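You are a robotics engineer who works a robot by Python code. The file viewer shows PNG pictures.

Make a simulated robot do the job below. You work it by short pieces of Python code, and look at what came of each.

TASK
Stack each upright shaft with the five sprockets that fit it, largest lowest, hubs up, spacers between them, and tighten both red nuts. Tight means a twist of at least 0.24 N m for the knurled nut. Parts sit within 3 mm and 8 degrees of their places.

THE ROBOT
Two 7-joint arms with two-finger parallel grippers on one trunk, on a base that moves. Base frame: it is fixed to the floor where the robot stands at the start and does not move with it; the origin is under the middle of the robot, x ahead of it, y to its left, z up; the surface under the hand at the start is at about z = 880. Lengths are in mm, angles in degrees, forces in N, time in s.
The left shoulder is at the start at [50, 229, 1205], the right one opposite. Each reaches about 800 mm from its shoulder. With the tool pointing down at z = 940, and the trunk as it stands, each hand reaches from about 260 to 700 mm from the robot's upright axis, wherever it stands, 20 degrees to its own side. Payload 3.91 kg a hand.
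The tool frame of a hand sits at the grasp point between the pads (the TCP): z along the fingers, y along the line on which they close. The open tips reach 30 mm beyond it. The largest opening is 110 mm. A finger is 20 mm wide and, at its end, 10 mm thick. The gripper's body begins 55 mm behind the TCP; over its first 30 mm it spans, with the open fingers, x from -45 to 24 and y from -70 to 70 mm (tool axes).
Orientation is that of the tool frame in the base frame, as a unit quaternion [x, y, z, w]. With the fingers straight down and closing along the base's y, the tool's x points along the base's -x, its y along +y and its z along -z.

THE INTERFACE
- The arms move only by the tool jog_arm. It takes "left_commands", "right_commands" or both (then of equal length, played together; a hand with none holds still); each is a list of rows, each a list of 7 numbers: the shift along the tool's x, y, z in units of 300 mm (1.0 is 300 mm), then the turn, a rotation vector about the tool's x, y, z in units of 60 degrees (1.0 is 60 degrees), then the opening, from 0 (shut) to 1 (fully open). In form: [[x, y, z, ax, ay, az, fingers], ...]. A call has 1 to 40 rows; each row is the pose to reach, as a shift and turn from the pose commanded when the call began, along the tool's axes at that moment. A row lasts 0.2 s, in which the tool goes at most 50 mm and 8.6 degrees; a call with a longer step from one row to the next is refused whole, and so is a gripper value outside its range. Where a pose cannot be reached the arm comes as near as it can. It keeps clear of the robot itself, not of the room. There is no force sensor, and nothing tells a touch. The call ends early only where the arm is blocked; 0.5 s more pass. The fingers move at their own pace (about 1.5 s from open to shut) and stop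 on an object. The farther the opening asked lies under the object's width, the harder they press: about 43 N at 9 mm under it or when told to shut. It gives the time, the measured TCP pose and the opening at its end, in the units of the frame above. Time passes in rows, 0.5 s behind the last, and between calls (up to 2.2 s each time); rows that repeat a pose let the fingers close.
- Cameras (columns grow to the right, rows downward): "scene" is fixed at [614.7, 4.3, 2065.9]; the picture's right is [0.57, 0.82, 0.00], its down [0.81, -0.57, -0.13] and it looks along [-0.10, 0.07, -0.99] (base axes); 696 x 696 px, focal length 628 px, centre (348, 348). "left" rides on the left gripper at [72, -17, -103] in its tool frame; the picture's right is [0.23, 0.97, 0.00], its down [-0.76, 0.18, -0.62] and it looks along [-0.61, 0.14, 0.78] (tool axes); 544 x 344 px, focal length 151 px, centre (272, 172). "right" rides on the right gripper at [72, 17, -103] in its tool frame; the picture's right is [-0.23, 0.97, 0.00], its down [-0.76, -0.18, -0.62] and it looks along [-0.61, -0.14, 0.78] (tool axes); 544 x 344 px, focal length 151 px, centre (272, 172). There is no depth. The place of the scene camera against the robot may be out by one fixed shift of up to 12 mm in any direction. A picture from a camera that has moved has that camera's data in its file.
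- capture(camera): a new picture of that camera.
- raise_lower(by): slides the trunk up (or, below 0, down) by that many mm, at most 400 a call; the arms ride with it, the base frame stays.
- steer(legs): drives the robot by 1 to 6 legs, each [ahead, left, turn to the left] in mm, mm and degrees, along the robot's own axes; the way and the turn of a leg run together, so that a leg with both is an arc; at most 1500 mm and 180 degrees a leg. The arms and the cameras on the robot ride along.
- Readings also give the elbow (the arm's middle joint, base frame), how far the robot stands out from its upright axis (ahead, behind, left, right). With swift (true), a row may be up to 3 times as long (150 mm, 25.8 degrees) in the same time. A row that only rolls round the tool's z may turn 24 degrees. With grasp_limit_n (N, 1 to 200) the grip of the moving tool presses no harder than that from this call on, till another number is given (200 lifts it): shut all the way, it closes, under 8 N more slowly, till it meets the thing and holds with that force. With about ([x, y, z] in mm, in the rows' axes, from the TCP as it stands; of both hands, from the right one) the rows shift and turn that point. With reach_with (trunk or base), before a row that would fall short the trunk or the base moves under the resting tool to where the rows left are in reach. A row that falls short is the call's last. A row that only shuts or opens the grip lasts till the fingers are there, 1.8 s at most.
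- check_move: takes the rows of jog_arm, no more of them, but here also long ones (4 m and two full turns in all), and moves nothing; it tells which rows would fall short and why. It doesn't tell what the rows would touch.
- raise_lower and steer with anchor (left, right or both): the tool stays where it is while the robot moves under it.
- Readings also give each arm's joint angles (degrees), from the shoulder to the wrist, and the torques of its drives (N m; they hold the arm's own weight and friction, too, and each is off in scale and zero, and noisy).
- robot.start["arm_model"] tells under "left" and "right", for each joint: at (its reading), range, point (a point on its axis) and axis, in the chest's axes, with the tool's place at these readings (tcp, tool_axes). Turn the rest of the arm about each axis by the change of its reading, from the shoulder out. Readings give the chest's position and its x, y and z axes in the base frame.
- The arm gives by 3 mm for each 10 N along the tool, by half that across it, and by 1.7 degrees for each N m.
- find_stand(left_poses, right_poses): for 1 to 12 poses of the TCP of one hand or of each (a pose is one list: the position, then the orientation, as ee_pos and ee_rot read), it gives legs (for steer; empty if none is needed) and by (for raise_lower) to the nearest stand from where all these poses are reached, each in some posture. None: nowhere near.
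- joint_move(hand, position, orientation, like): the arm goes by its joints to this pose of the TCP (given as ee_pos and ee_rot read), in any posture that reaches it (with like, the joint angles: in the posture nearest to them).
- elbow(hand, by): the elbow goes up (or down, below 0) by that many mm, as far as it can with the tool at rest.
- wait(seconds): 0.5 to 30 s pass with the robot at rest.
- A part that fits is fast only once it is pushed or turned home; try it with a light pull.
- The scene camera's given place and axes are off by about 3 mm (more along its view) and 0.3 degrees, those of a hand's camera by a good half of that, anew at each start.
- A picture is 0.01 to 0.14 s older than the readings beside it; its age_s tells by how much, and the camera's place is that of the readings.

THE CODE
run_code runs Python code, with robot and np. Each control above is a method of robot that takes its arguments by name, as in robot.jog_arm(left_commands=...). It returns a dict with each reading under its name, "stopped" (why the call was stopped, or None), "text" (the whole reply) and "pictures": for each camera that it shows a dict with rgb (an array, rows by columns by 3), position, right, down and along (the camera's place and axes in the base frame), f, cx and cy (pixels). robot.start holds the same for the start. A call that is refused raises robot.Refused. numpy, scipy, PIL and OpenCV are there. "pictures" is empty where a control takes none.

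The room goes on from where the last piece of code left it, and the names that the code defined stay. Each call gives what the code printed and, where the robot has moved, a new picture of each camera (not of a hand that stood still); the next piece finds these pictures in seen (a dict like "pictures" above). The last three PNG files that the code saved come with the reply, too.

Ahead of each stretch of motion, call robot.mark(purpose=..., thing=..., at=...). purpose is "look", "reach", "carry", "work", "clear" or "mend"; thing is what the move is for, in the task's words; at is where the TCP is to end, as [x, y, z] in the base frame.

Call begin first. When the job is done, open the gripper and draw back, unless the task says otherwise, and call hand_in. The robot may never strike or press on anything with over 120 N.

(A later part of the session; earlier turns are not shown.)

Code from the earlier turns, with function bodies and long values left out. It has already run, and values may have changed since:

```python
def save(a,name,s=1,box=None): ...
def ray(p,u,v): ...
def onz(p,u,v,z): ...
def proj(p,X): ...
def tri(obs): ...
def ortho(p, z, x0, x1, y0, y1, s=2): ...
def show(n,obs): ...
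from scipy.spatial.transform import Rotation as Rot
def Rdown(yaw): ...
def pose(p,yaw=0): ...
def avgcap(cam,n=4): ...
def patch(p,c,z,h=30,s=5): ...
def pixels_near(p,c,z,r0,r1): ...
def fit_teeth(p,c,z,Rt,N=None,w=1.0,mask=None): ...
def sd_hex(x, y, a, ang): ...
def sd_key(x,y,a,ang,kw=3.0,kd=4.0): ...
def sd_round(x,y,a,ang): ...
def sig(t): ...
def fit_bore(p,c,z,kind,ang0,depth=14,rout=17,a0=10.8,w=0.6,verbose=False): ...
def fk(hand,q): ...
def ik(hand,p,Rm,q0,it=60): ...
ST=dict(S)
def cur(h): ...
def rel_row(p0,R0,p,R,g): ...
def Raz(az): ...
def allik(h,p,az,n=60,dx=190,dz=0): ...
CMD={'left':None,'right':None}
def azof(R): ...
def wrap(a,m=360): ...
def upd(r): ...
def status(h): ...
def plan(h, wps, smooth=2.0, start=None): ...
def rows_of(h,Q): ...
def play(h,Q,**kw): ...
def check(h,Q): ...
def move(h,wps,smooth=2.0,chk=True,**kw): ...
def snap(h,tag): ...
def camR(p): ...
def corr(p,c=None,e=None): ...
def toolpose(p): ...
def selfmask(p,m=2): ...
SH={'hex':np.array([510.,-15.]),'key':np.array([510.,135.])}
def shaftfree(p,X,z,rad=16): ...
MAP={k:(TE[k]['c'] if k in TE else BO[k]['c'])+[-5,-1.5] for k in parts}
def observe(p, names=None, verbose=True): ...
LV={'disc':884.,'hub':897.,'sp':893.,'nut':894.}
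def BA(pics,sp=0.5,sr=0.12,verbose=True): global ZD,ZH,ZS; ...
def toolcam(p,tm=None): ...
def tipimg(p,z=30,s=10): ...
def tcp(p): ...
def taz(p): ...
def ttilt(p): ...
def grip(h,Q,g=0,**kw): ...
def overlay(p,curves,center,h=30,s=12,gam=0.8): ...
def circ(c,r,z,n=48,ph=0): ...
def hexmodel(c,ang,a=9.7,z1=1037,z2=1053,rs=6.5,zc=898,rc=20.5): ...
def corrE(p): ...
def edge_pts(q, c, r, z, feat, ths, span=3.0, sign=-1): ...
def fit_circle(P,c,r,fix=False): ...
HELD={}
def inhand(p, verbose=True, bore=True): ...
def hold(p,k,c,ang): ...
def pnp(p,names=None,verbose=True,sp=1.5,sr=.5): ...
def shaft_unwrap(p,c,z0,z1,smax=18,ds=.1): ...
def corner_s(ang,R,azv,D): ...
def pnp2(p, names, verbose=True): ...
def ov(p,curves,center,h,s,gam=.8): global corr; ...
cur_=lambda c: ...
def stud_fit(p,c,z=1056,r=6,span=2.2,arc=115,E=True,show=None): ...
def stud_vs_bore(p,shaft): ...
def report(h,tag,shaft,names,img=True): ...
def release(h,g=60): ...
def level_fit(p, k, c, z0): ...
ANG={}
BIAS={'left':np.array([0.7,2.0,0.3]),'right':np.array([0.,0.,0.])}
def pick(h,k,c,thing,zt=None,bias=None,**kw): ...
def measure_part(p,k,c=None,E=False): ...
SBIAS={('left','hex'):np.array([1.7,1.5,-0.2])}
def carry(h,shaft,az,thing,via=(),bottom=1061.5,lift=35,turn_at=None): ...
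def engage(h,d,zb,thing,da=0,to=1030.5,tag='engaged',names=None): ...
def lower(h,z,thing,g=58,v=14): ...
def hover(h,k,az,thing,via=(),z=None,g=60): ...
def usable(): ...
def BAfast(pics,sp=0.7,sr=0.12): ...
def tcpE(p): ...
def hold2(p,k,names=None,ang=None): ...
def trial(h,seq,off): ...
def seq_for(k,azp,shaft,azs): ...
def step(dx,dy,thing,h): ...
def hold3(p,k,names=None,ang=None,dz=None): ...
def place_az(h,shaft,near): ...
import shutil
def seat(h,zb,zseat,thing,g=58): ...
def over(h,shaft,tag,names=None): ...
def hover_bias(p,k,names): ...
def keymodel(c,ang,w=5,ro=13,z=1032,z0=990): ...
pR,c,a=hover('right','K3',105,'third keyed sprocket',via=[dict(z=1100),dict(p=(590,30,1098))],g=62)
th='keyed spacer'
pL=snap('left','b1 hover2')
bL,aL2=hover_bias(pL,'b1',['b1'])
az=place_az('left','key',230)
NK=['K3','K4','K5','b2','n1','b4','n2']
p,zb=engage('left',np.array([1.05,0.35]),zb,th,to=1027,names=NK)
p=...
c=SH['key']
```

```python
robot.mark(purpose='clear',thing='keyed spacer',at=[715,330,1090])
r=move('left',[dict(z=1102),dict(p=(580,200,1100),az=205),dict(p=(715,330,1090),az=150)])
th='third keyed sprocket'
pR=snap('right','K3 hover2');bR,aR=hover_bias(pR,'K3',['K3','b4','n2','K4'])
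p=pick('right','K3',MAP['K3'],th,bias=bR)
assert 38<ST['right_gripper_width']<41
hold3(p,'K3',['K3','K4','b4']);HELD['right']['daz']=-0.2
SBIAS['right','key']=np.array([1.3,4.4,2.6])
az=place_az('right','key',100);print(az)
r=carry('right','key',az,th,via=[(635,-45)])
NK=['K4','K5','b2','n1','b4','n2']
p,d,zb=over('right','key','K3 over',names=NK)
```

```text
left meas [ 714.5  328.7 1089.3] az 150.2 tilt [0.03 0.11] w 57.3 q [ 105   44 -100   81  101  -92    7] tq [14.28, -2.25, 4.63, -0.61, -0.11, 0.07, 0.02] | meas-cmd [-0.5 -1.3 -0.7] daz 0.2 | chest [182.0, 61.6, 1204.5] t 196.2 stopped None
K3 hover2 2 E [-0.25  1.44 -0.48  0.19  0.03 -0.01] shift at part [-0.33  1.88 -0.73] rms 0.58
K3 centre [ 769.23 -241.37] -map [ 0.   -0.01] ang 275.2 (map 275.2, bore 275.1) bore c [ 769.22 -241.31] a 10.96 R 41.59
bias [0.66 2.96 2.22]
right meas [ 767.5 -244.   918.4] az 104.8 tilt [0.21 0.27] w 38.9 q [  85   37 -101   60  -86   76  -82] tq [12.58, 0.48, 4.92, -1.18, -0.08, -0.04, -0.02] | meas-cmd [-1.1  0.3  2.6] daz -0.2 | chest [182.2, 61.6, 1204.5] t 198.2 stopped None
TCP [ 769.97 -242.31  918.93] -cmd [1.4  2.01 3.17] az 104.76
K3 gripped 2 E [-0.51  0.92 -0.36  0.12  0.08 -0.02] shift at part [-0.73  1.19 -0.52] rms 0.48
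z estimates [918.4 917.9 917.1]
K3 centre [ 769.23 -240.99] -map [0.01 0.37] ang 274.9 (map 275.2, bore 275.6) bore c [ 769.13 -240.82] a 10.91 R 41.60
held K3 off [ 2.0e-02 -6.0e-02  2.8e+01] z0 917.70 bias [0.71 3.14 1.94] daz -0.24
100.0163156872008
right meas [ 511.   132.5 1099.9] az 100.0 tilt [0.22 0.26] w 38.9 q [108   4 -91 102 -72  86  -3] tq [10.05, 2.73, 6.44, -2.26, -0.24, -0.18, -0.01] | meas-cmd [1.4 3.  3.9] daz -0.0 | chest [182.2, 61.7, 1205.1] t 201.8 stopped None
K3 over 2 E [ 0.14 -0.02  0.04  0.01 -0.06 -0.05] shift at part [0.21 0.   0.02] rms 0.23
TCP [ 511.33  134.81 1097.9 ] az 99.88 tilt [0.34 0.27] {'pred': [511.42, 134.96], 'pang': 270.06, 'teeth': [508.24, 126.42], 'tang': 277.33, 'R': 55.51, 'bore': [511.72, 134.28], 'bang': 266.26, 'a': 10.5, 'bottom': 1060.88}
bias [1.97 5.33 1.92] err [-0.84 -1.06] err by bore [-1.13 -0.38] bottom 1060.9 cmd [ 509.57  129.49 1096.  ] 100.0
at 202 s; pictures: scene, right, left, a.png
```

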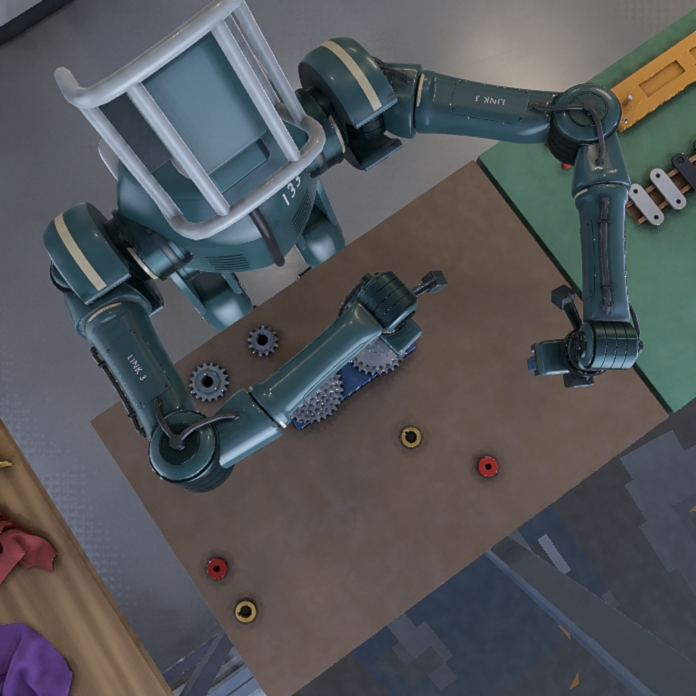

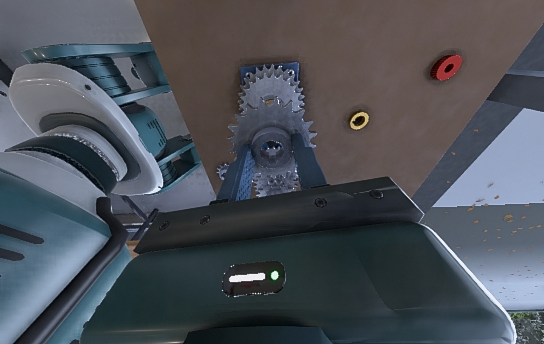

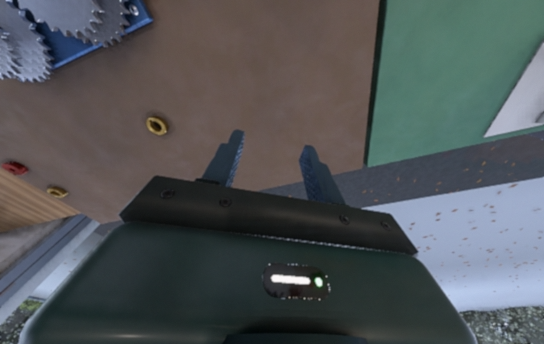

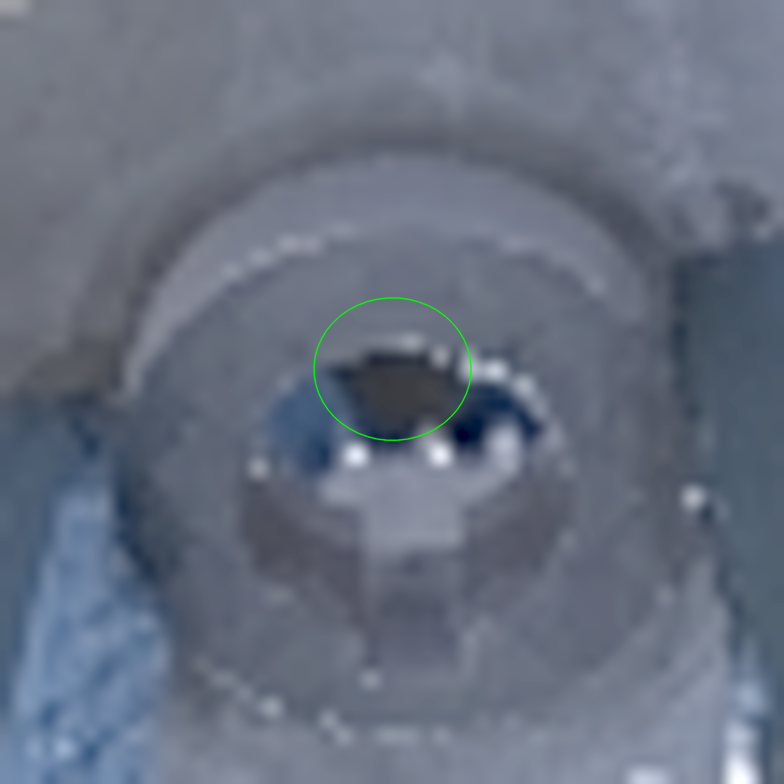

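```python
p,zb=engage('right',np.array([-0.7,-0.9]),zb,th,to=1027,names=NK)
if zb<1030:
    p=seat('right',zb,962.9,th,g=60)
    try: pnp2(p,NK)
    except Exception: print('no pnp')
    level_fit(p,'K3',SH['key'],968)
save(p['rgb'],'a.png',5,(170,30,370,210))
```

```text
right meas [ 510.2  131.5 1065.8] az 99.8 tilt [0.31 0.19] w 38.9 q [105   4 -94 103 -76  83  -2] tq [10.58, 2.01, 6.48, -2.04, -0.21, -0.23, 0.02] | meas-cmd [1.3 2.9 3.7] daz -0.2 | chest [182.2, 61.6, 1205.1] t 203.6 stopped None
K3 engaged 2 E [ 0.43  0.45 -0.03  0.1  -0.09  0.05] shift at part [ 0.7   0.67 -0.16] rms 0.37
bottom 1026.5 (asked 1027.0) bias [2.59 4.56 1.44]
right meas [ 509.8  132.2 1008. ] az 100.0 tilt [0.29 0.35] w 38.9 q [ 100    3 -100  104  -83   78    0] tq [10.5, 1.48, 5.98, -1.04, 0.29, 0.33, -0.01] | meas-cmd [0.9 3.6 2.7] daz -0.0 | chest [182.4, 61.8, 1205.8] t 205.3 stopped None
right meas [ 509.9  129.8 1008.3] az 99.8 tilt [0.16 0.01] w 60.0 q [ 100    3 -100  104  -82   78    0] tq [10.55, 0.89, 5.63, -1.61, -0.15, -0.14, 0.0] | meas-cmd [1.  1.2 3. ] daz -0.2 | chest [182.1, 61.5, 1205.8] t 206.1 stopped None
K3 released 2 E [ 0.58  0.4  -0.37  0.08 -0.02  0.01] shift at part [ 0.64  0.58 -0.48] rms 0.51
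K3 disc top z 969.2 centre [510.6 133.9] R 41.9 (42.1) phase 12.6
at 206 s; pictures: scene, right, a.png
```

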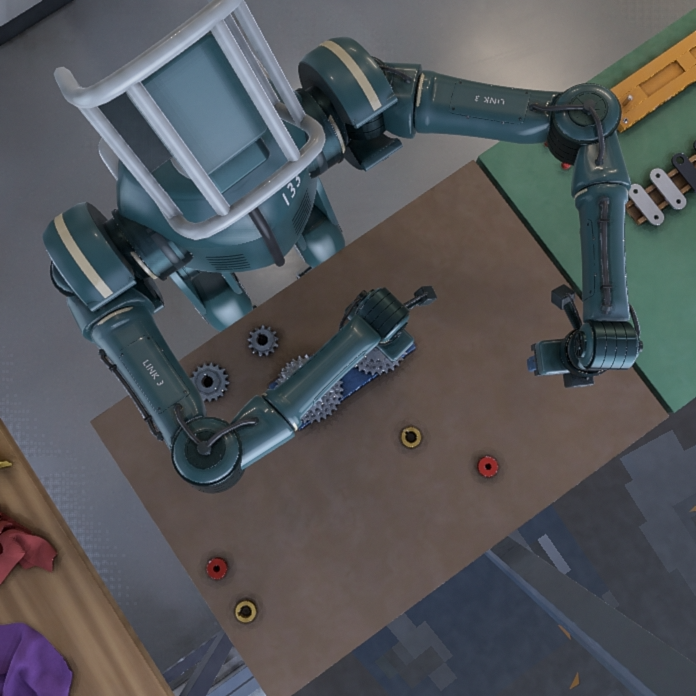

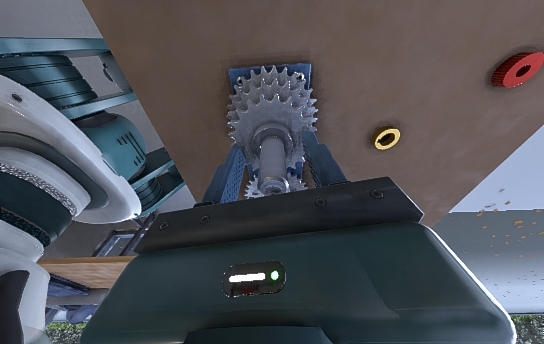

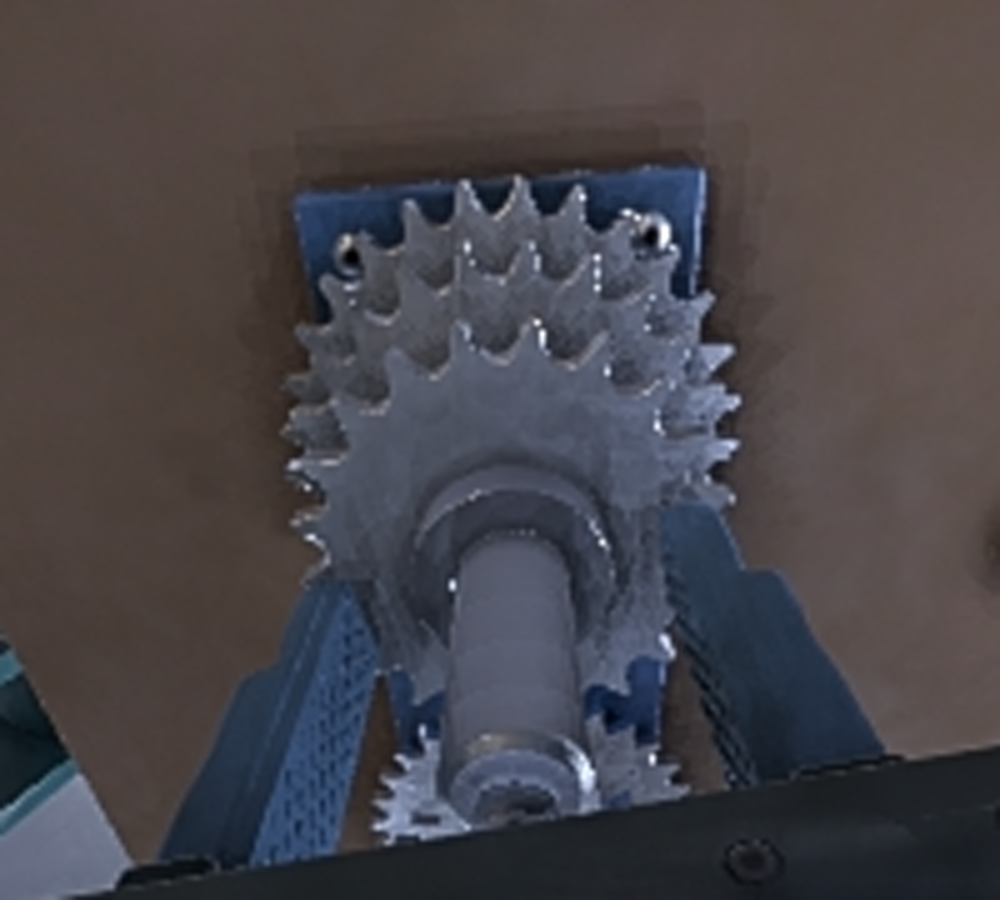

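```python
BIAS['right']=np.array([0.8,3.0,2.0])
th='keyed spacer'
p,c,a=hover('right','b4',84,th,via=[dict(z=1100),dict(p=(620,-60,1098))],g=58)
b,a_h=hover_bias(p,'b4',['b4','n2','K4'])
```

```text
right meas [ 772.5 -337.3  947.3] az 83.7 tilt [0.25 0.07] w 58.4 q [ 87  42 -99  50 -84  79 -76] tq [12.84, 1.25, 4.02, -0.99, -0.13, -0.11, -0.02] | meas-cmd [-0.2  2.6  2.3] daz -0.3 | chest [183.6, 60.6, 1207.4] t 210.5 stopped None
TCP-cmd [0.98 3.59 1.  ] az 83.65
b4 centre [ 773.94 -337.  ] -map [ 0.47 -0.06] ang 254.7 (map 253.6, bore 254.7) bore c [ 773.94 -337.  ] a 10.74 
b4 hover 1 E [-0.31  0.03  0.04  0.    0.03 -0.02] shift at part [-0.41  0.04  0.05] rms 0.13
b4 centre [ 773.51 -336.99] -map [ 0.04 -0.04] ang 254.7 (map 253.6, bore 254.7) bore c [ 773.51 -336.99] a 10.74 
bias [0.55 3.67 1.3 ]
at 211 s; pictures: scene, right, a.png
```

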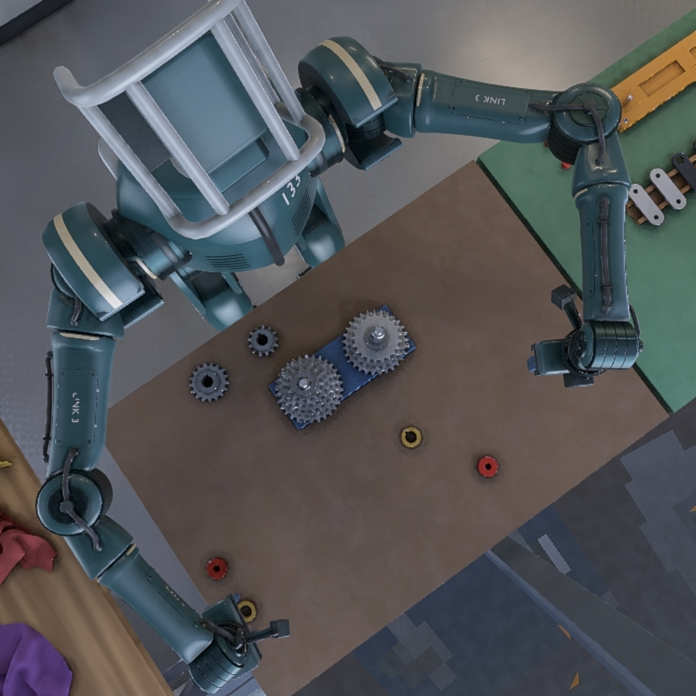

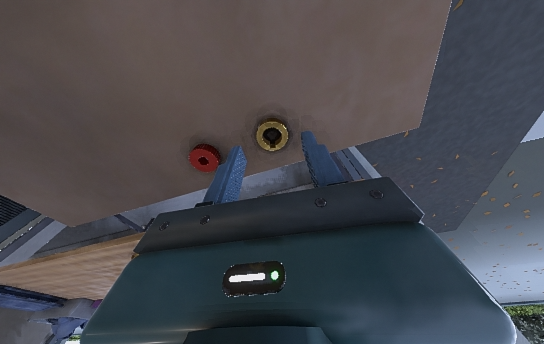

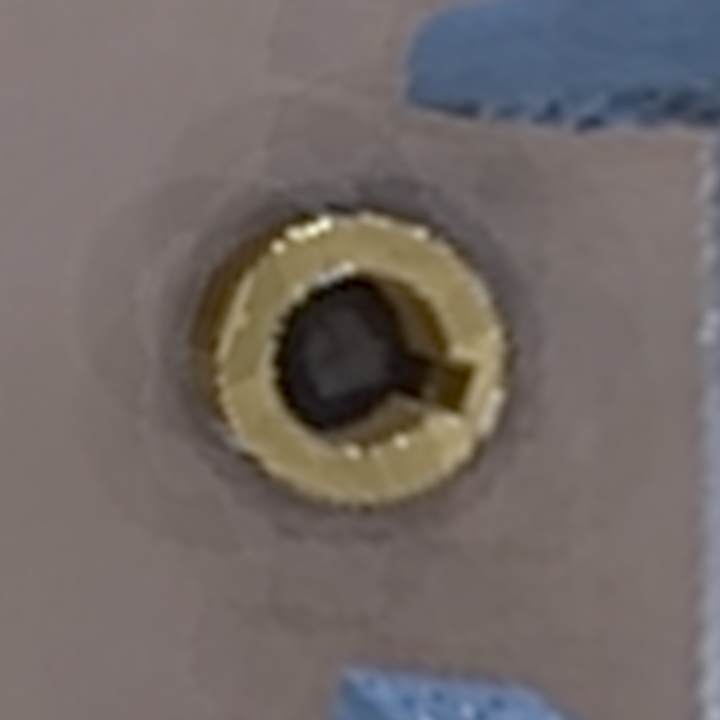

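```python
p=pick('right','b4',MAP['b4'],th,bias=b)
assert 33<ST['right_gripper_width']<36
hold3(p,'b4',['n2']);print(HELD['right']['ang']);HELD['right']['ang']=np.mean([HELD['right']['ang'],a_h,ANG['b4']]);HELD['right']['daz']=-0.2
SBIAS['right','key']=np.array([1.6,4.9,2.2])
az=place_az('right','key',100);print(az)
r=carry('right','key',az,th,via=[(635,-85)])
NK=['K4','K5','b2','n1','n2']
p,d,zb=over('right','key','b4 over',names=NK)
```

```text
right meas [ 773.5 -337.1  912.2] az 83.7 tilt [0.33 0.14] w 34.4 q [ 83  40 -99  47 -84  76 -77] tq [12.79, 1.72, 3.77, -1.2, -0.15, -0.25, 0.01] | meas-cmd [0.6 3.5 0.7] daz -0.3 | chest [183.6, 60.6, 1207.4] t 212.4 stopped None
TCP [ 773.15 -336.28  913.93] -cmd [0.23 4.34 2.43] az 83.66
b4 gripped 1 E [-0.3   0.51 -0.    0.04  0.03 -0.06] shift at part [-0.43  0.63 -0.04] rms 0.26
z estimates [913.9 911.7]
b4 centre [ 772.81 -336.38] -map [-0.66  0.57] ang 253.0 (map 253.6, bore 253.0) bore c [ 772.81 -336.38] a 10.95 
held b4 off [-7.6e-01 -1.0e-02  2.8e+01] z0 913.16 bias [-0.19  4.95  1.66] daz -0.34
253.0262879913524
100.08121124000729
right meas [ 510.7  133.2 1095.5] az 99.8 tilt [0.15 0.18] w 34.4 q [108   4 -92 102 -73  86  -3] tq [10.04, 2.25, 5.65, -1.88, -0.29, -0.25, 0.05] | meas-cmd [1.6 3.4 3.6] daz -0.3 | chest [182.2, 61.5, 1205.1] t 216.5 stopped None
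b4 over 2 E [ 0.45  0.05 -0.18  0.02 -0.05 -0.02] shift at part [ 0.54  0.09 -0.2 ] rms 0.36
TCP [ 510.05  134.41 1093.89] az 99.73 tilt [0.23 0.04] {'pred': [510.29, 133.68], 'pang': 269.85, 'bore': [510.85, 132.69], 'bang': 268.32, 'a': 9.87, 'bottom': 1061.42}
bias [1.52 4.75 1.83] err [-0.03  0.13] err by bore [-0.59  1.12] bottom 1061.2 cmd [ 509.08  129.75 1091.86] 100.1
at 217 s; pictures: scene, right, a.png
```

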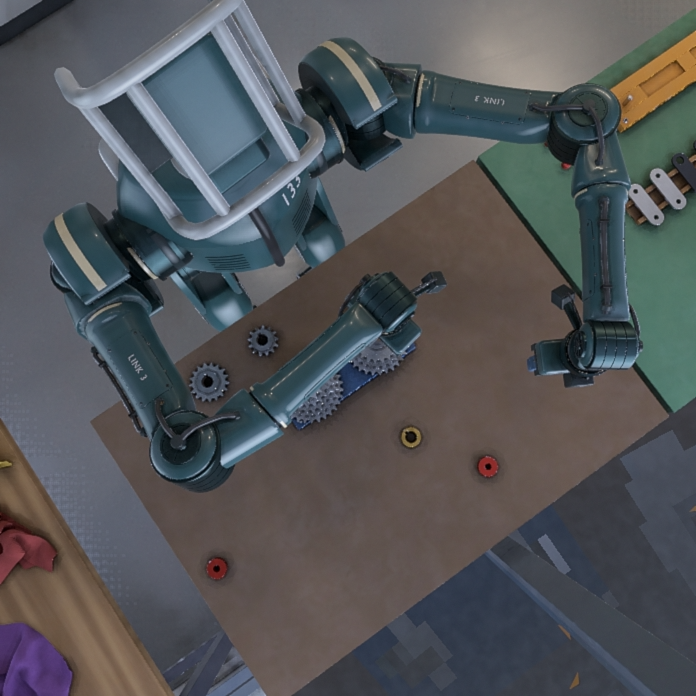

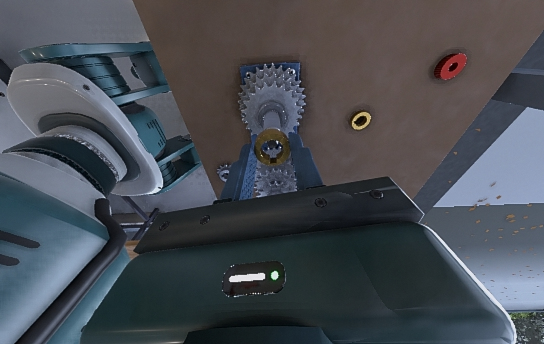

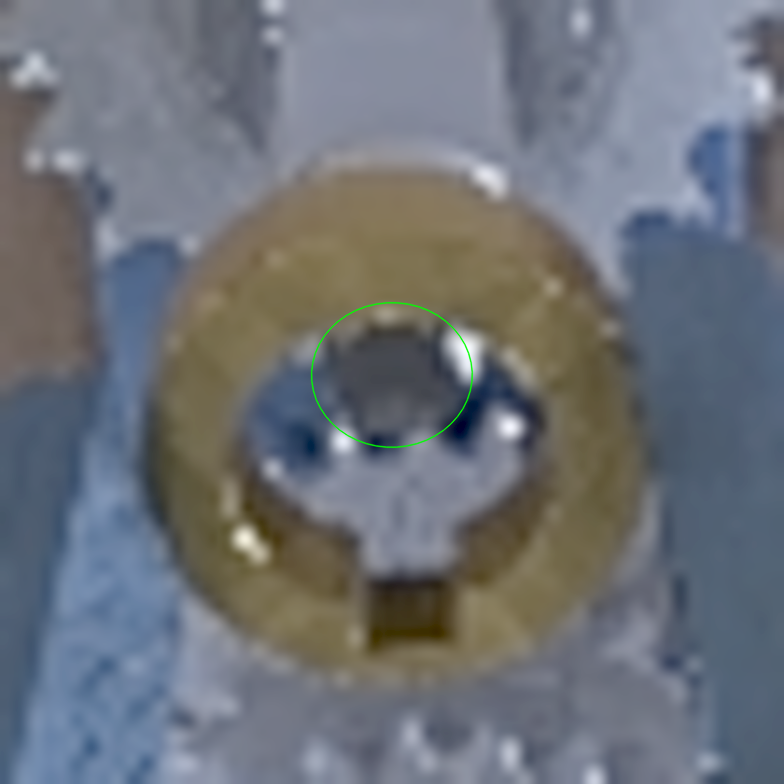

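```python
p,zb=engage('right',np.array([-0.1,0.1]),zb,th,to=1027,names=NK)
if zb<1030:
    p=seat('right',zb,980.7,th,g=60)
    try: pnp2(p,NK)
    except Exception: print('no pnp')
c=SH['key']
save(ov(p,[(circ(c,18,z),col) for z,col in [(980.6,(0,255,0)),(992.6,(255,255,0))]],np.r_[c,985],36,12,.7),'a.png')
def seq_near(k,azp,shaft,azs):
    m=MAP[k];s=SH[shaft];a=m+(s-m)*.2;b=m+(s-m)*.5
    return [(*b,1105,azp),(*a,1035,azp),(*m,975,azp),(*m,914,azp),(*m,955,azp),(*a,1035,azp),(*b,1105,(azp+azs)/2),(*s,1105,azs),(*s,1025,azs)]
for off in [(0,-160),(0,-130),(-20,-140)]:
    print(off)
    for h,k,azp,sh,azs in [('right','K4',0,'key',110),('right','K4',-60,'key',50),('right','K5',0,'key',95),('right','K5',-70,'key',25),('right','K5',60,'key',155)]:
        print('  ',h,k,azp,azs,':',trial(h,seq_near(k,azp,sh,azs),off)[:170])
```

```text
right meas [ 509.9  133.1 1062.1] az 99.8 tilt [0.15 0.18] w 34.4 q [105   3 -95 103 -76  83  -2] tq [10.46, 1.48, 5.43, -2.1, -0.21, -0.12, 0.01] | meas-cmd [0.9 3.2 4.5] daz -0.3 | chest [182.2, 61.5, 1205.1] t 218.4 stopped None
b4 engaged 2 E [ 0.39 -0.16 -0.09 -0.03 -0.05 -0.06] shift at part [ 0.43 -0.23 -0.05] rms 0.32
bottom 1027.4 (asked 1027.0) bias [2.22 4.46 2.23]
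right meas [ 509.8  133.3 1016.6] az 99.7 tilt [0.05 0.41] w 34.4 q [101   3 -99 104 -81  79  -1] tq [8.85, 0.95, 3.36, -2.42, -0.81, 0.01, -0.1] | meas-cmd [0.8 3.4 5.3] daz -0.4 | chest [183.1, 61.5, 1204.8] t 220.0 stopped None
right meas [ 511.5  132.8 1013.4] az 99.8 tilt [0.06 0.25] w 60.1 q [ 101    3 -100  104  -82   78   -1] tq [10.55, 1.01, 5.68, -1.48, -0.19, -0.2, 0.04] | meas-cmd [2.5 2.9 2.1] daz -0.3 | chest [182.2, 61.6, 1206.3] t 220.8 stopped None
b4 released 2 E [ 0.29  0.16 -0.08  0.04 -0.05 -0.01] shift at part [ 0.38  0.26 -0.14] rms 0.27
(0, -160)
   right K4 0 110 : right hand would fall short: row 8, 9 (row 8: joint 2 at its end (1 is at the shoulder); short by 23.0 mm and 8.0 degrees; no clear posture reaches the last pose from her
   right K4 -60 50 : right hand would fall short: row 4, 8, 9 (row 4: the arm would meet the robot's body; short by 40.0 mm and 0.0 degrees; no clear posture reaches the last pose from here; 
   right K5 0 95 : right hand would fall short: row 8, 9 (row 8: joint 2 at its end (1 is at the shoulder); short by 26.0 mm and 11.0 degrees; no clear posture reaches the last pose from he
   right K5 -70 25 : right hand would fall short: row 3, 4, 5, 8, 9 (row 3: the arm would meet the robot's body; short by 16.0 mm and 0.0 degrees; no clear posture reaches the last pose from 
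   right K5 60 155 : right hand would fall short: row 8, 9 (row 8: joint 2 at its end (1 is at the shoulder); short by 27.0 mm and 12.0 degrees; no clear posture reaches the last pose from he
(0, -130)
   right K4 0 110 : right hand would fall short: row 3, 4, 5 (row 3: joint 4 at its end (1 is at the shoulder); short by 32.0 mm and 0.0 degrees; another posture of the arm reaches the last 
   right K4 -60 50 : right hand would fall short: row 3, 4, 5 (row 3: joint 4, 7 at its end (1 is at the shoulder); short by 26.0 mm and 0.0 degrees; another posture of the arm reaches the la
   right K5 0 95 : every row is in reach
   right K5 -70 25 : right hand would fall short: row 4, 5 (row 4: the arm would meet the robot's body; short by 61.0 mm and 0.0 degrees; another posture of the arm reaches the last pose; wit
   right K5 60 155 : every row is in reach
(-20, -140)
   right K4 0 110 : right hand would fall short: row 8, 9 (row 8: joint 2 at its end (1 is at the shoulder); short by 5.0 mm and 1.0 degrees; no clear posture reaches the last pose from here
   right K4 -60 50 : right hand would fall short: row 4, 8, 9 (row 4: joint 2, 3, 7 at its end (1 is at the shoulder); short by 27.0 mm and 0.0 degrees; no clear posture reaches the last pose
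   right K5 0 95 : right hand would fall short: row 8, 9 (row 8: joint 2 at its end (1 is at the shoulder); short by 4.0 mm and 2.0 degrees; no clear posture reaches the last pose from here
   right K5 -70 25 : right hand would fall short: row 4, 5, 8, 9 (row 4: the arm would meet the robot's body; short by 51.0 mm and 0.0 degrees; no clear posture reaches the last pose from her
   right K5 60 155 : right hand would fall short: row 8, 9 (row 8: joint 2 at its end (1 is at the shoulder); short by 5.0 mm and 2.0 degrees; no clear posture reaches the last pose from here
at 221 s; pictures: scene, right, a.png
```

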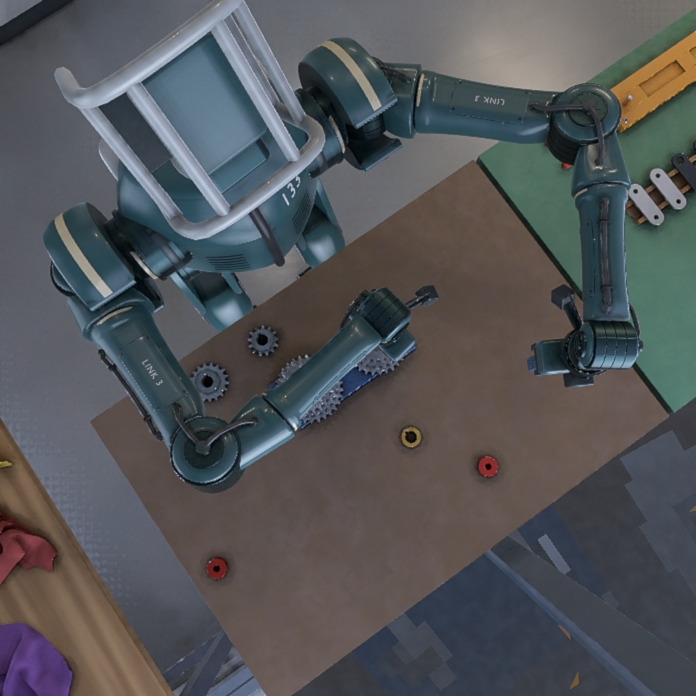

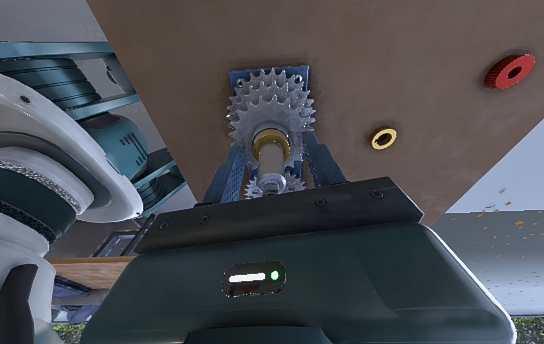

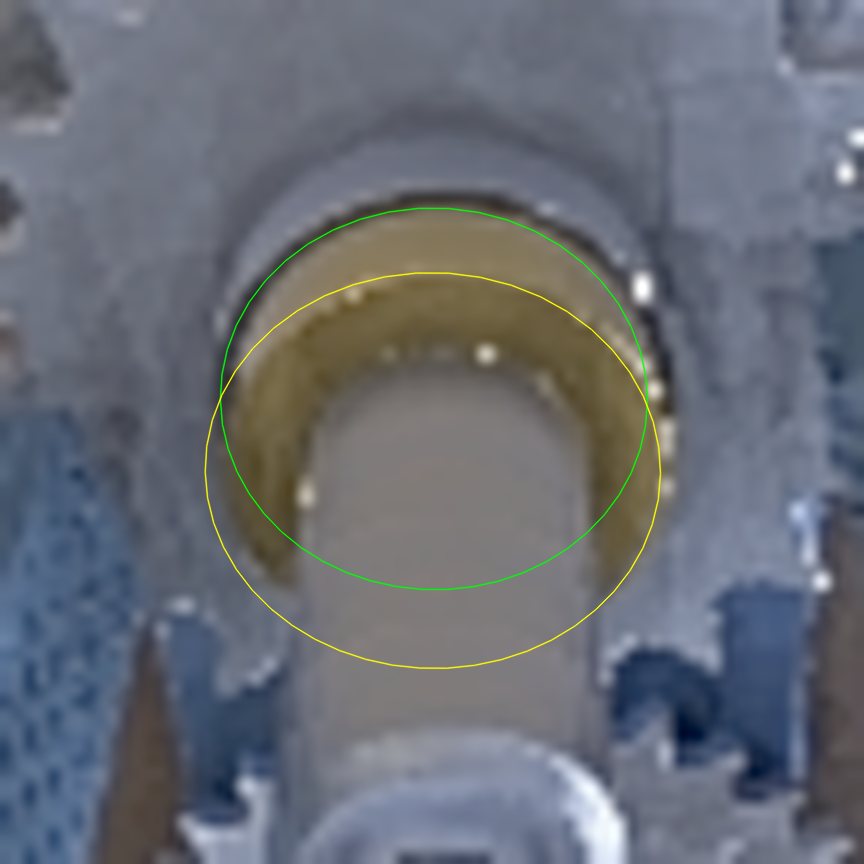

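```python
def trial2(h,seq,new):
    b0=np.array(ST['robot x, y, heading']);b0[2]=0;Rz=Rot.from_euler('z',-new[2],degrees=True)
    p0,a0=CMD[h];R0=Raz(a0);rows=[]
    for (x,y,z,az) in seq:
        w=Rz.apply([x-new[0],y-new[1],z])+[b0[0],b0[1],0]
        rows.append([float(v) for v in list(R0.inv().apply(w-p0)/300)+[0,0,-(az-new[2]-a0)/60,0.55]])
    return robot.check_move(**{h+'_commands':rows})['text'][:150]
def spin(sh,a,b,z=1075): return [(*SH[sh],z,t) for t in np.linspace(a,b,4)]
print(ST['robot x, y, heading'])
for new in [(148,34,-13),(135,45,-14)]:
    print(new)
    for h,k,azp,sh,azs in [('right','K4',0,'key',110),('right','K5',10,'key',105),('right','n2',100,'hex',160)]:
        print('  ',h,k,azp,azs,':',trial2(h,[(*SH['key'],1105,100)]+seq_near(k,azp,sh,azs),new))
    print('   right spin',trial2('right',[(*SH['key'],1105,100)]+spin('hex',200,-90),new))
    print('   left b2,n1',trial2('left',[(*MAP['b2'],1000,137),(*MAP['b2'],912,137),(*MAP['n1'],1000,170),(*MAP['n1'],912,170)],new))
```

```text
[181.6, 59.8, 0.2]
(148, 34, -13)
   right K4 0 110 : every row is in reach
   right K5 10 105 : every row is in reach
   right n2 100 160 : every row is in reach
   right spin every row is in reach
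   left b2,n1 every row is in reach
(135, 45, -14)
   right K4 0 110 : every row is in reach
   right K5 10 105 : every row is in reach
   right n2 100 160 : every row is in reach
   right spin every row is in reach
   left b2,n1 every row is in reach
at 221 s; pictures: scene
```

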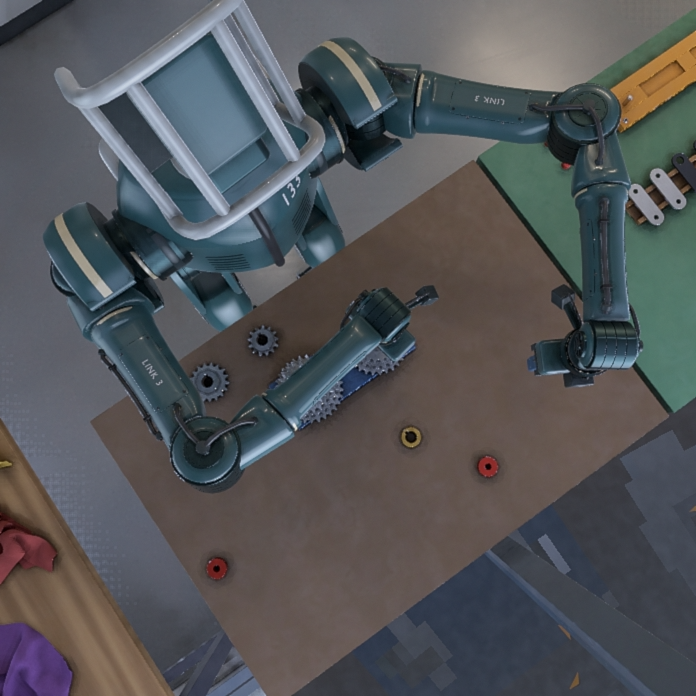

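```python
robot.mark(purpose='clear',thing='keyed spacer',at=[511,134,1104])
r=move('right',[dict(z=1104)])
def heading(): a=ST['chest axes'][0];return np.degrees(np.arctan2(a[1],a[0]))
b0=np.array(ST['robot x, y, heading'],float);h0=heading();print(b0,h0)
robot.mark(purpose='reach',thing='fourth keyed sprocket',at=[477,37,1104])
r=robot.steer(legs=[[-39,-23,-13.5]]);upd(r);print(r['text'])
b1=np.array(ST['robot x, y, heading'],float);dh=heading()-h0;Rz=Rot.from_euler('z',dh,degrees=True)
for hh in CMD:
    p_,a_=CMD[hh];CMD[hh]=(Rz.apply(p_-np.r_[b0[:2],0])+np.r_[b1[:2],0],a_+dh);status(hh)
for h in ['left','right']:
    p=snap(h,'stand3');print(h,np.round(tcp(p)[0]-CMD[h][0],2),wrap(taz(p)-CMD[h][1]),ttilt(p))
```

```text
right meas [ 508.5  133.2 1105.3] az 99.8 tilt [0.13 0.34] w 60.1 q [108   4 -90 101 -72  87  -2] tq [10.18, 3.14, 5.68, -2.22, -0.09, -0.14, -0.08] | meas-cmd [-0.5  3.3  1.3] daz -0.3 | chest [182.1, 61.7, 1206.4] t 222.2 stopped None
[181.6  59.8   0.2] 0.0
clock: 223.5
left_ee_pos: [720.3, 180.5, 1089.1]
left_ee_rot: [0.367, 0.93, 0.002, 0.0]
left_gripper_width: 57.3
left_joint angles: [105.5, 44.0, -100.5, 81.5, 100.7, -92.1, 7.0]
left_joint torques: [14.19, -1.77, 4.85, -0.73, 0.06, 0.07, -0.11]
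left_elbow: [509.7, 396.3, 1263.1]
right_ee_pos: [475.0, 38.0, 1105.8]
right_ee_rot: [0.729, 0.684, 0.003, -0.001]
right_gripper_width: 60.1
right_joint angles: [108.3, 3.8, -90.1, 101.5, -72.0, 87.1, -2.6]
right_joint torques: [10.08, 2.13, 5.26, -2.57, -0.03, -0.08, -0.03]
right_elbow: [425.2, -255.9, 1305.0]
trunk travel left (down, up): [-425.0, 78.0]
robot x, y, heading: [136.0, 40.9, -13.5]
stands out: [580.0, 295.0, 498.0, 295.0]
chest position: [141.9, 43.6, 1205.2]
chest axes: [[0.9726, -0.2326, -0.0005], [0.2326, 0.9726, -0.001], [0.0007, 0.0008, 1.0]]
left meas [ 720.3  180.5 1089.1] az 136.9 tilt [0.08 0.21] w 57.3 q [ 106   44 -100   82  101  -92    7] tq [14.19, -1.77, 4.85, -0.73, 0.06, 0.07, -0.11] | meas-cmd [ 2.7  0.9 -0.9] daz 0.4 | chest [141.9, 43.6, 1205.2] t 223.5 stopped None
right meas [ 475.    38.  1105.8] az 86.4 tilt [0.17 0.32] w 60.1 q [108   4 -90 102 -72  87  -3] tq [10.08, 2.13, 5.26, -2.57, -0.03, -0.08, -0.03] | meas-cmd [4.3 5.1 1.8] daz -0.3 | chest [141.9, 43.6, 1205.2] t 223.5 stopped None
left [ 4.6   0.9  -1.54] 0.3023769091894053 [0.05 0.06]
right [5.18 5.93 0.57] -0.24185324386371576 [0.15 0.28]
at 224 s; pictures: scene, right, left
```

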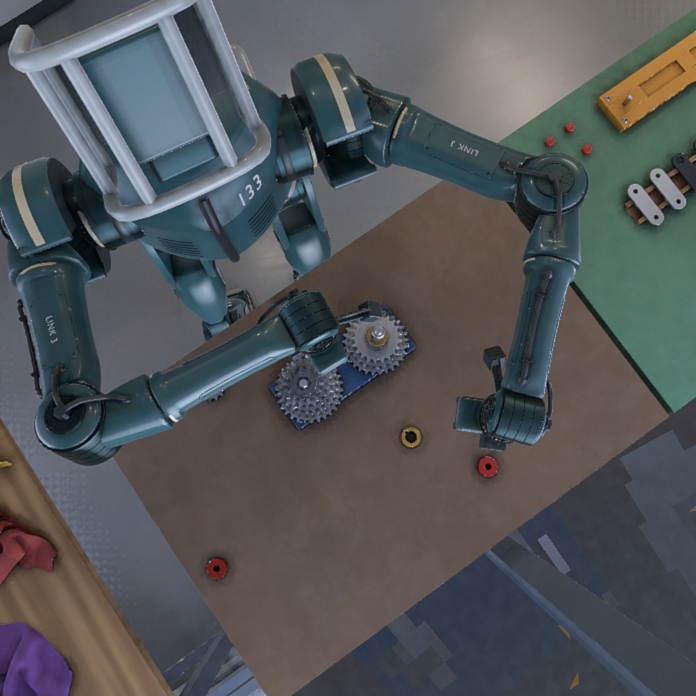

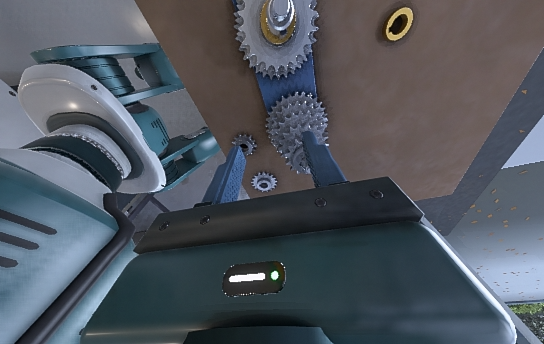

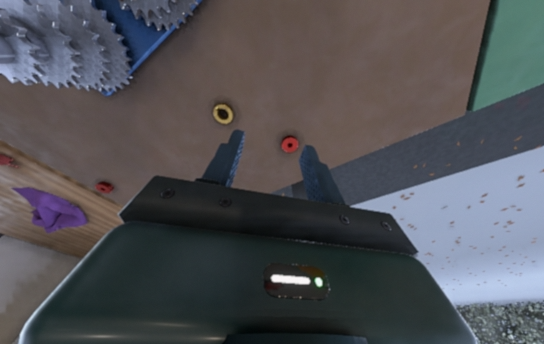

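```python
BIAS['right']=np.array([4.0,5.0,1.5])
th='fourth keyed sprocket'
p,c,a=hover('right','K4',0,th,via=[dict(p=(432,-80,1095),az=45)],g=62)
b,a_h=hover_bias(p,'K4',['K4','K5'])
```

```text
right meas [ 388.2 -164.6  951.7] az -0.6 tilt [0.23 0.34] w 61.5 q [ 100   44 -116  137 -100   71   80] tq [8.06, -0.5, 3.63, -0.37, -0.32, -0.27, -0.05] | meas-cmd [1.9 5.4 1.7] daz -0.6 | chest [140.1, 42.6, 1206.4] t 226.9 stopped None
TCP-cmd [1.98 6.57 0.1 ] az -0.39
K4 centre [ 390.   -164.04] -map [-0.3   0.93] ang 160.4 (map 160.0, bore 159.7) bore c [ 389.88 -163.98] a 11.02 R 33.65
K4 hover 4 E [ 0.42 -1.03  0.53 -0.04 -0.03 -0.14] shift at part [ 0.53 -0.96  0.48] rms 0.70
K4 centre [ 390.34 -164.98] -map [ 0.04 -0.01] ang 160.2 (map 160.0, bore 159.6) bore c [ 390.21 -164.9 ] a 11.04 R 33.74
bias [2.45 5.64 0.79]
at 227 s; pictures: scene, right, a.png
```

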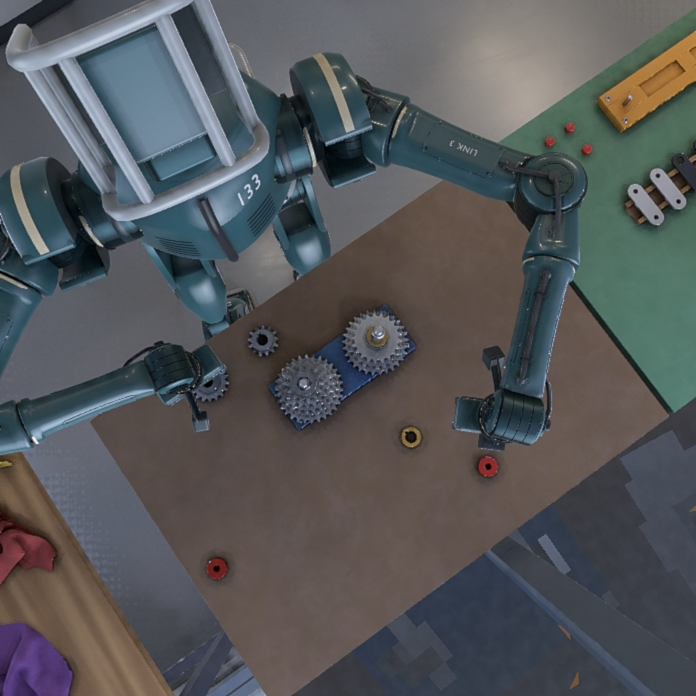

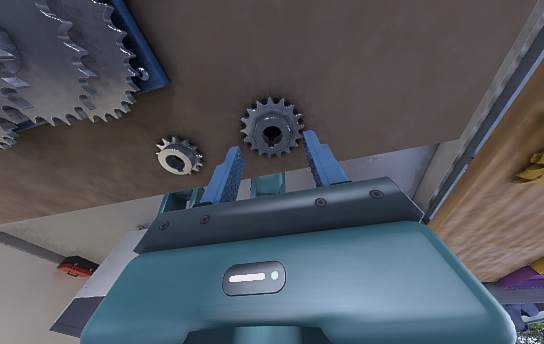

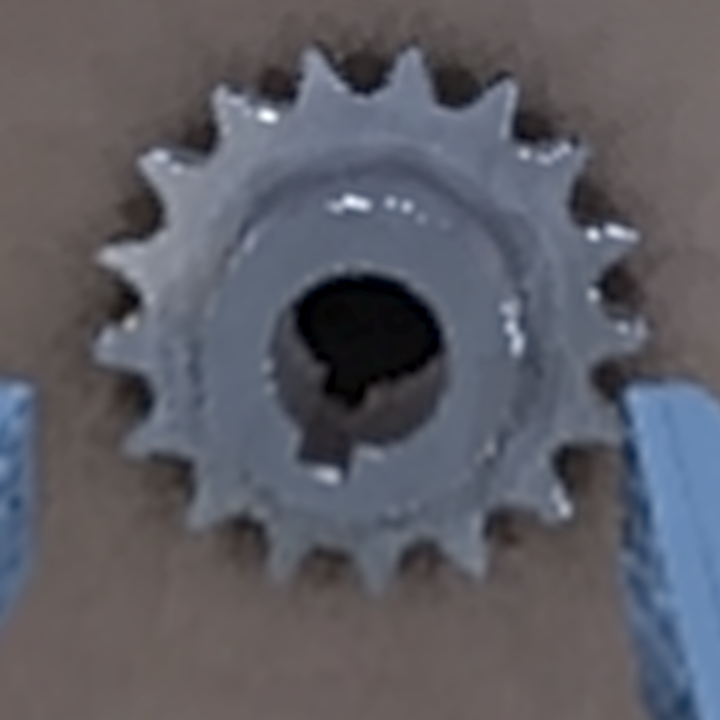

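```python
p=pick('right','K4',MAP['K4'],th,bias=b)
assert 38<ST['right_gripper_width']<41
hold3(p,'K4',['K4','K5']);HELD['right']['daz']=-0.3
SBIAS['right','key']=np.array([3.5,5.4,1.6])
az=place_az('right','key',110);print(az)
r=carry('right','key',az,th,via=[(425,-85)])
NK=['K5','b2','n1','n2']
p,d,zb=over('right','key','K4 over',names=NK)
```

```text
right meas [ 391.4 -166.7  916.8] az -0.5 tilt [0.23 0.23] w 39.3 q [  95   43 -119  134 -106   69   81] tq [8.31, -0.13, 4.15, 0.46, -0.25, -0.15, 0.0] | meas-cmd [ 3.6  3.9 -0.4] daz -0.5 | chest [140.1, 42.6, 1206.4] t 229.0 stopped None
TCP [ 391.85 -165.6   915.67] -cmd [ 4.    5.01 -1.52] az -0.35
K4 gripped 3 E [ 0.04  0.07  1.1   0.08  0.01 -0.1 ] shift at part [0.06 0.39 1.13] rms 0.59
z estimates [916.8 916.3 916.7]
K4 centre [ 390.36 -165.22] -map [ 0.07 -0.25] ang 160.3 (map 160.0, bore 159.2) bore c [ 390.47 -164.97] a 11.08 R 33.59
held K4 off [-1.61  0.14 28.  ] z0 916.66 bias [ 4.07  5.36 -0.53] daz -0.35
109.59841330208877
right meas [ 513.7  134.4 1097.6] az 109.5 tilt [-0.12  0.23] w 39.3 q [106 -16 -90  76 -74  90 -31] tq [9.91, 3.32, 5.61, -2.13, -0.25, -0.28, 0.05] | meas-cmd [7.1 4.4 1.6] daz -0.1 | chest [139.4, 43.3, 1205.0] t 233.3 stopped None
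K4 over 2 E [ 0.23 -0.2  -0.07 -0.03 -0.04 -0.08] shift at part [ 0.22 -0.29 -0.02] rms 0.32
TCP [ 513.73  135.97 1097.12] az 109.56 tilt [0.07 0.36] {'pred': [514.43, 134.67], 'pang': 270.27, 'teeth': [529.84, 109.72], 'tang': 272.6, 'R': 58.12, 'bore': [513.51, 134.21], 'bang': 275.61, 'a': 10.8, 'bottom': 1061.14}
bias [7.32 5.71 1.14] err [-3.85 -0.49] err by bore [-2.93 -0.02] bottom 1061.1 cmd [ 506.63  129.97 1095.96] 109.6
at 233 s; pictures: scene, right, a.png
```

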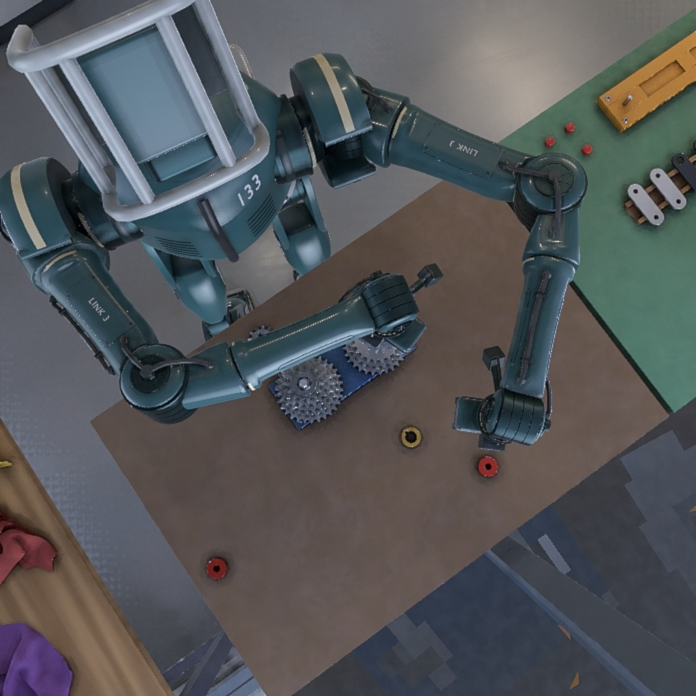

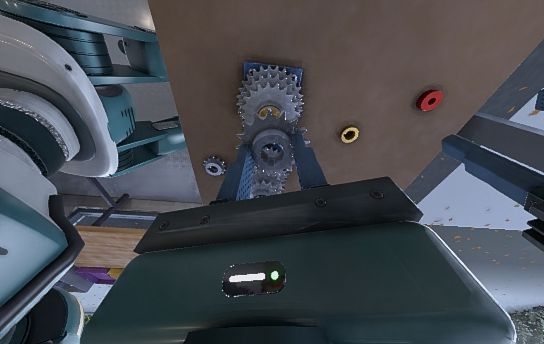

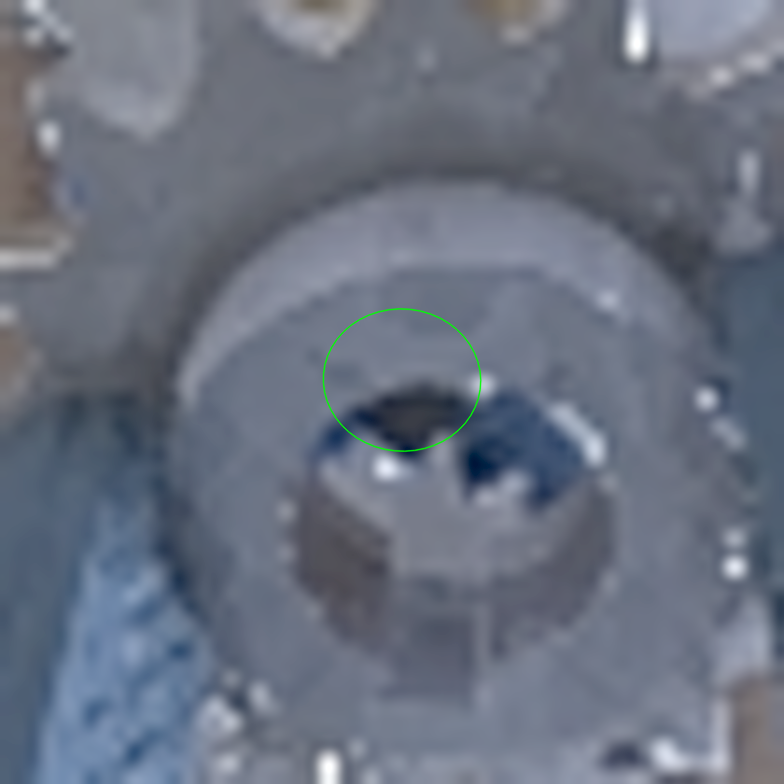

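```python
c0,a0=CMD['right'];g=c0+[-3.4,-0.4,-15]
robot.mark(purpose='carry',thing=th,at=[510.8,135,1082])
r=move('right',[dict(p=c0+[-3.4,-0.4,-2.5],az=a0-.2,n=1.2),dict(p=g,v=7)],smooth=1)
p,d,zb=over('right','key','K4 over2',names=NK)
```

```text
right meas [ 507.   133.1 1082.8] az 108.8 tilt [0.04 0.25] w 39.3 q [104 -15 -91  78 -76  88 -29] tq [10.25, 4.11, 6.12, -2.09, -0.15, -0.22, -0.01] | meas-cmd [3.8 3.5 1.8] daz -0.6 | chest [139.4, 43.3, 1205.0] t 234.3 stopped None
K4 over2 2 E [ 0.52  0.14 -0.01  0.03 -0.11 -0.01] shift at part [ 0.76  0.21 -0.04] rms 0.42
TCP [ 506.73  135.61 1081.55] az 108.89 tilt [0.16 0.26] {'pred': [507.47, 134.26], 'pang': 269.59, 'teeth': [504.73, 127.46], 'tang': 275.75, 'R': 44.3, 'bore': [507.41, 134.43], 'bang': 268.66, 'a': 11.0, 'bottom': 1045.57}
bias [4.26 6.25 0.55] err [ 2.57 -0.57] err by bore [ 2.63 -0.74] bottom 1045.5 cmd [ 503.23  129.57 1080.96] 109.4
at 234 s; pictures: scene, right, a.png
```

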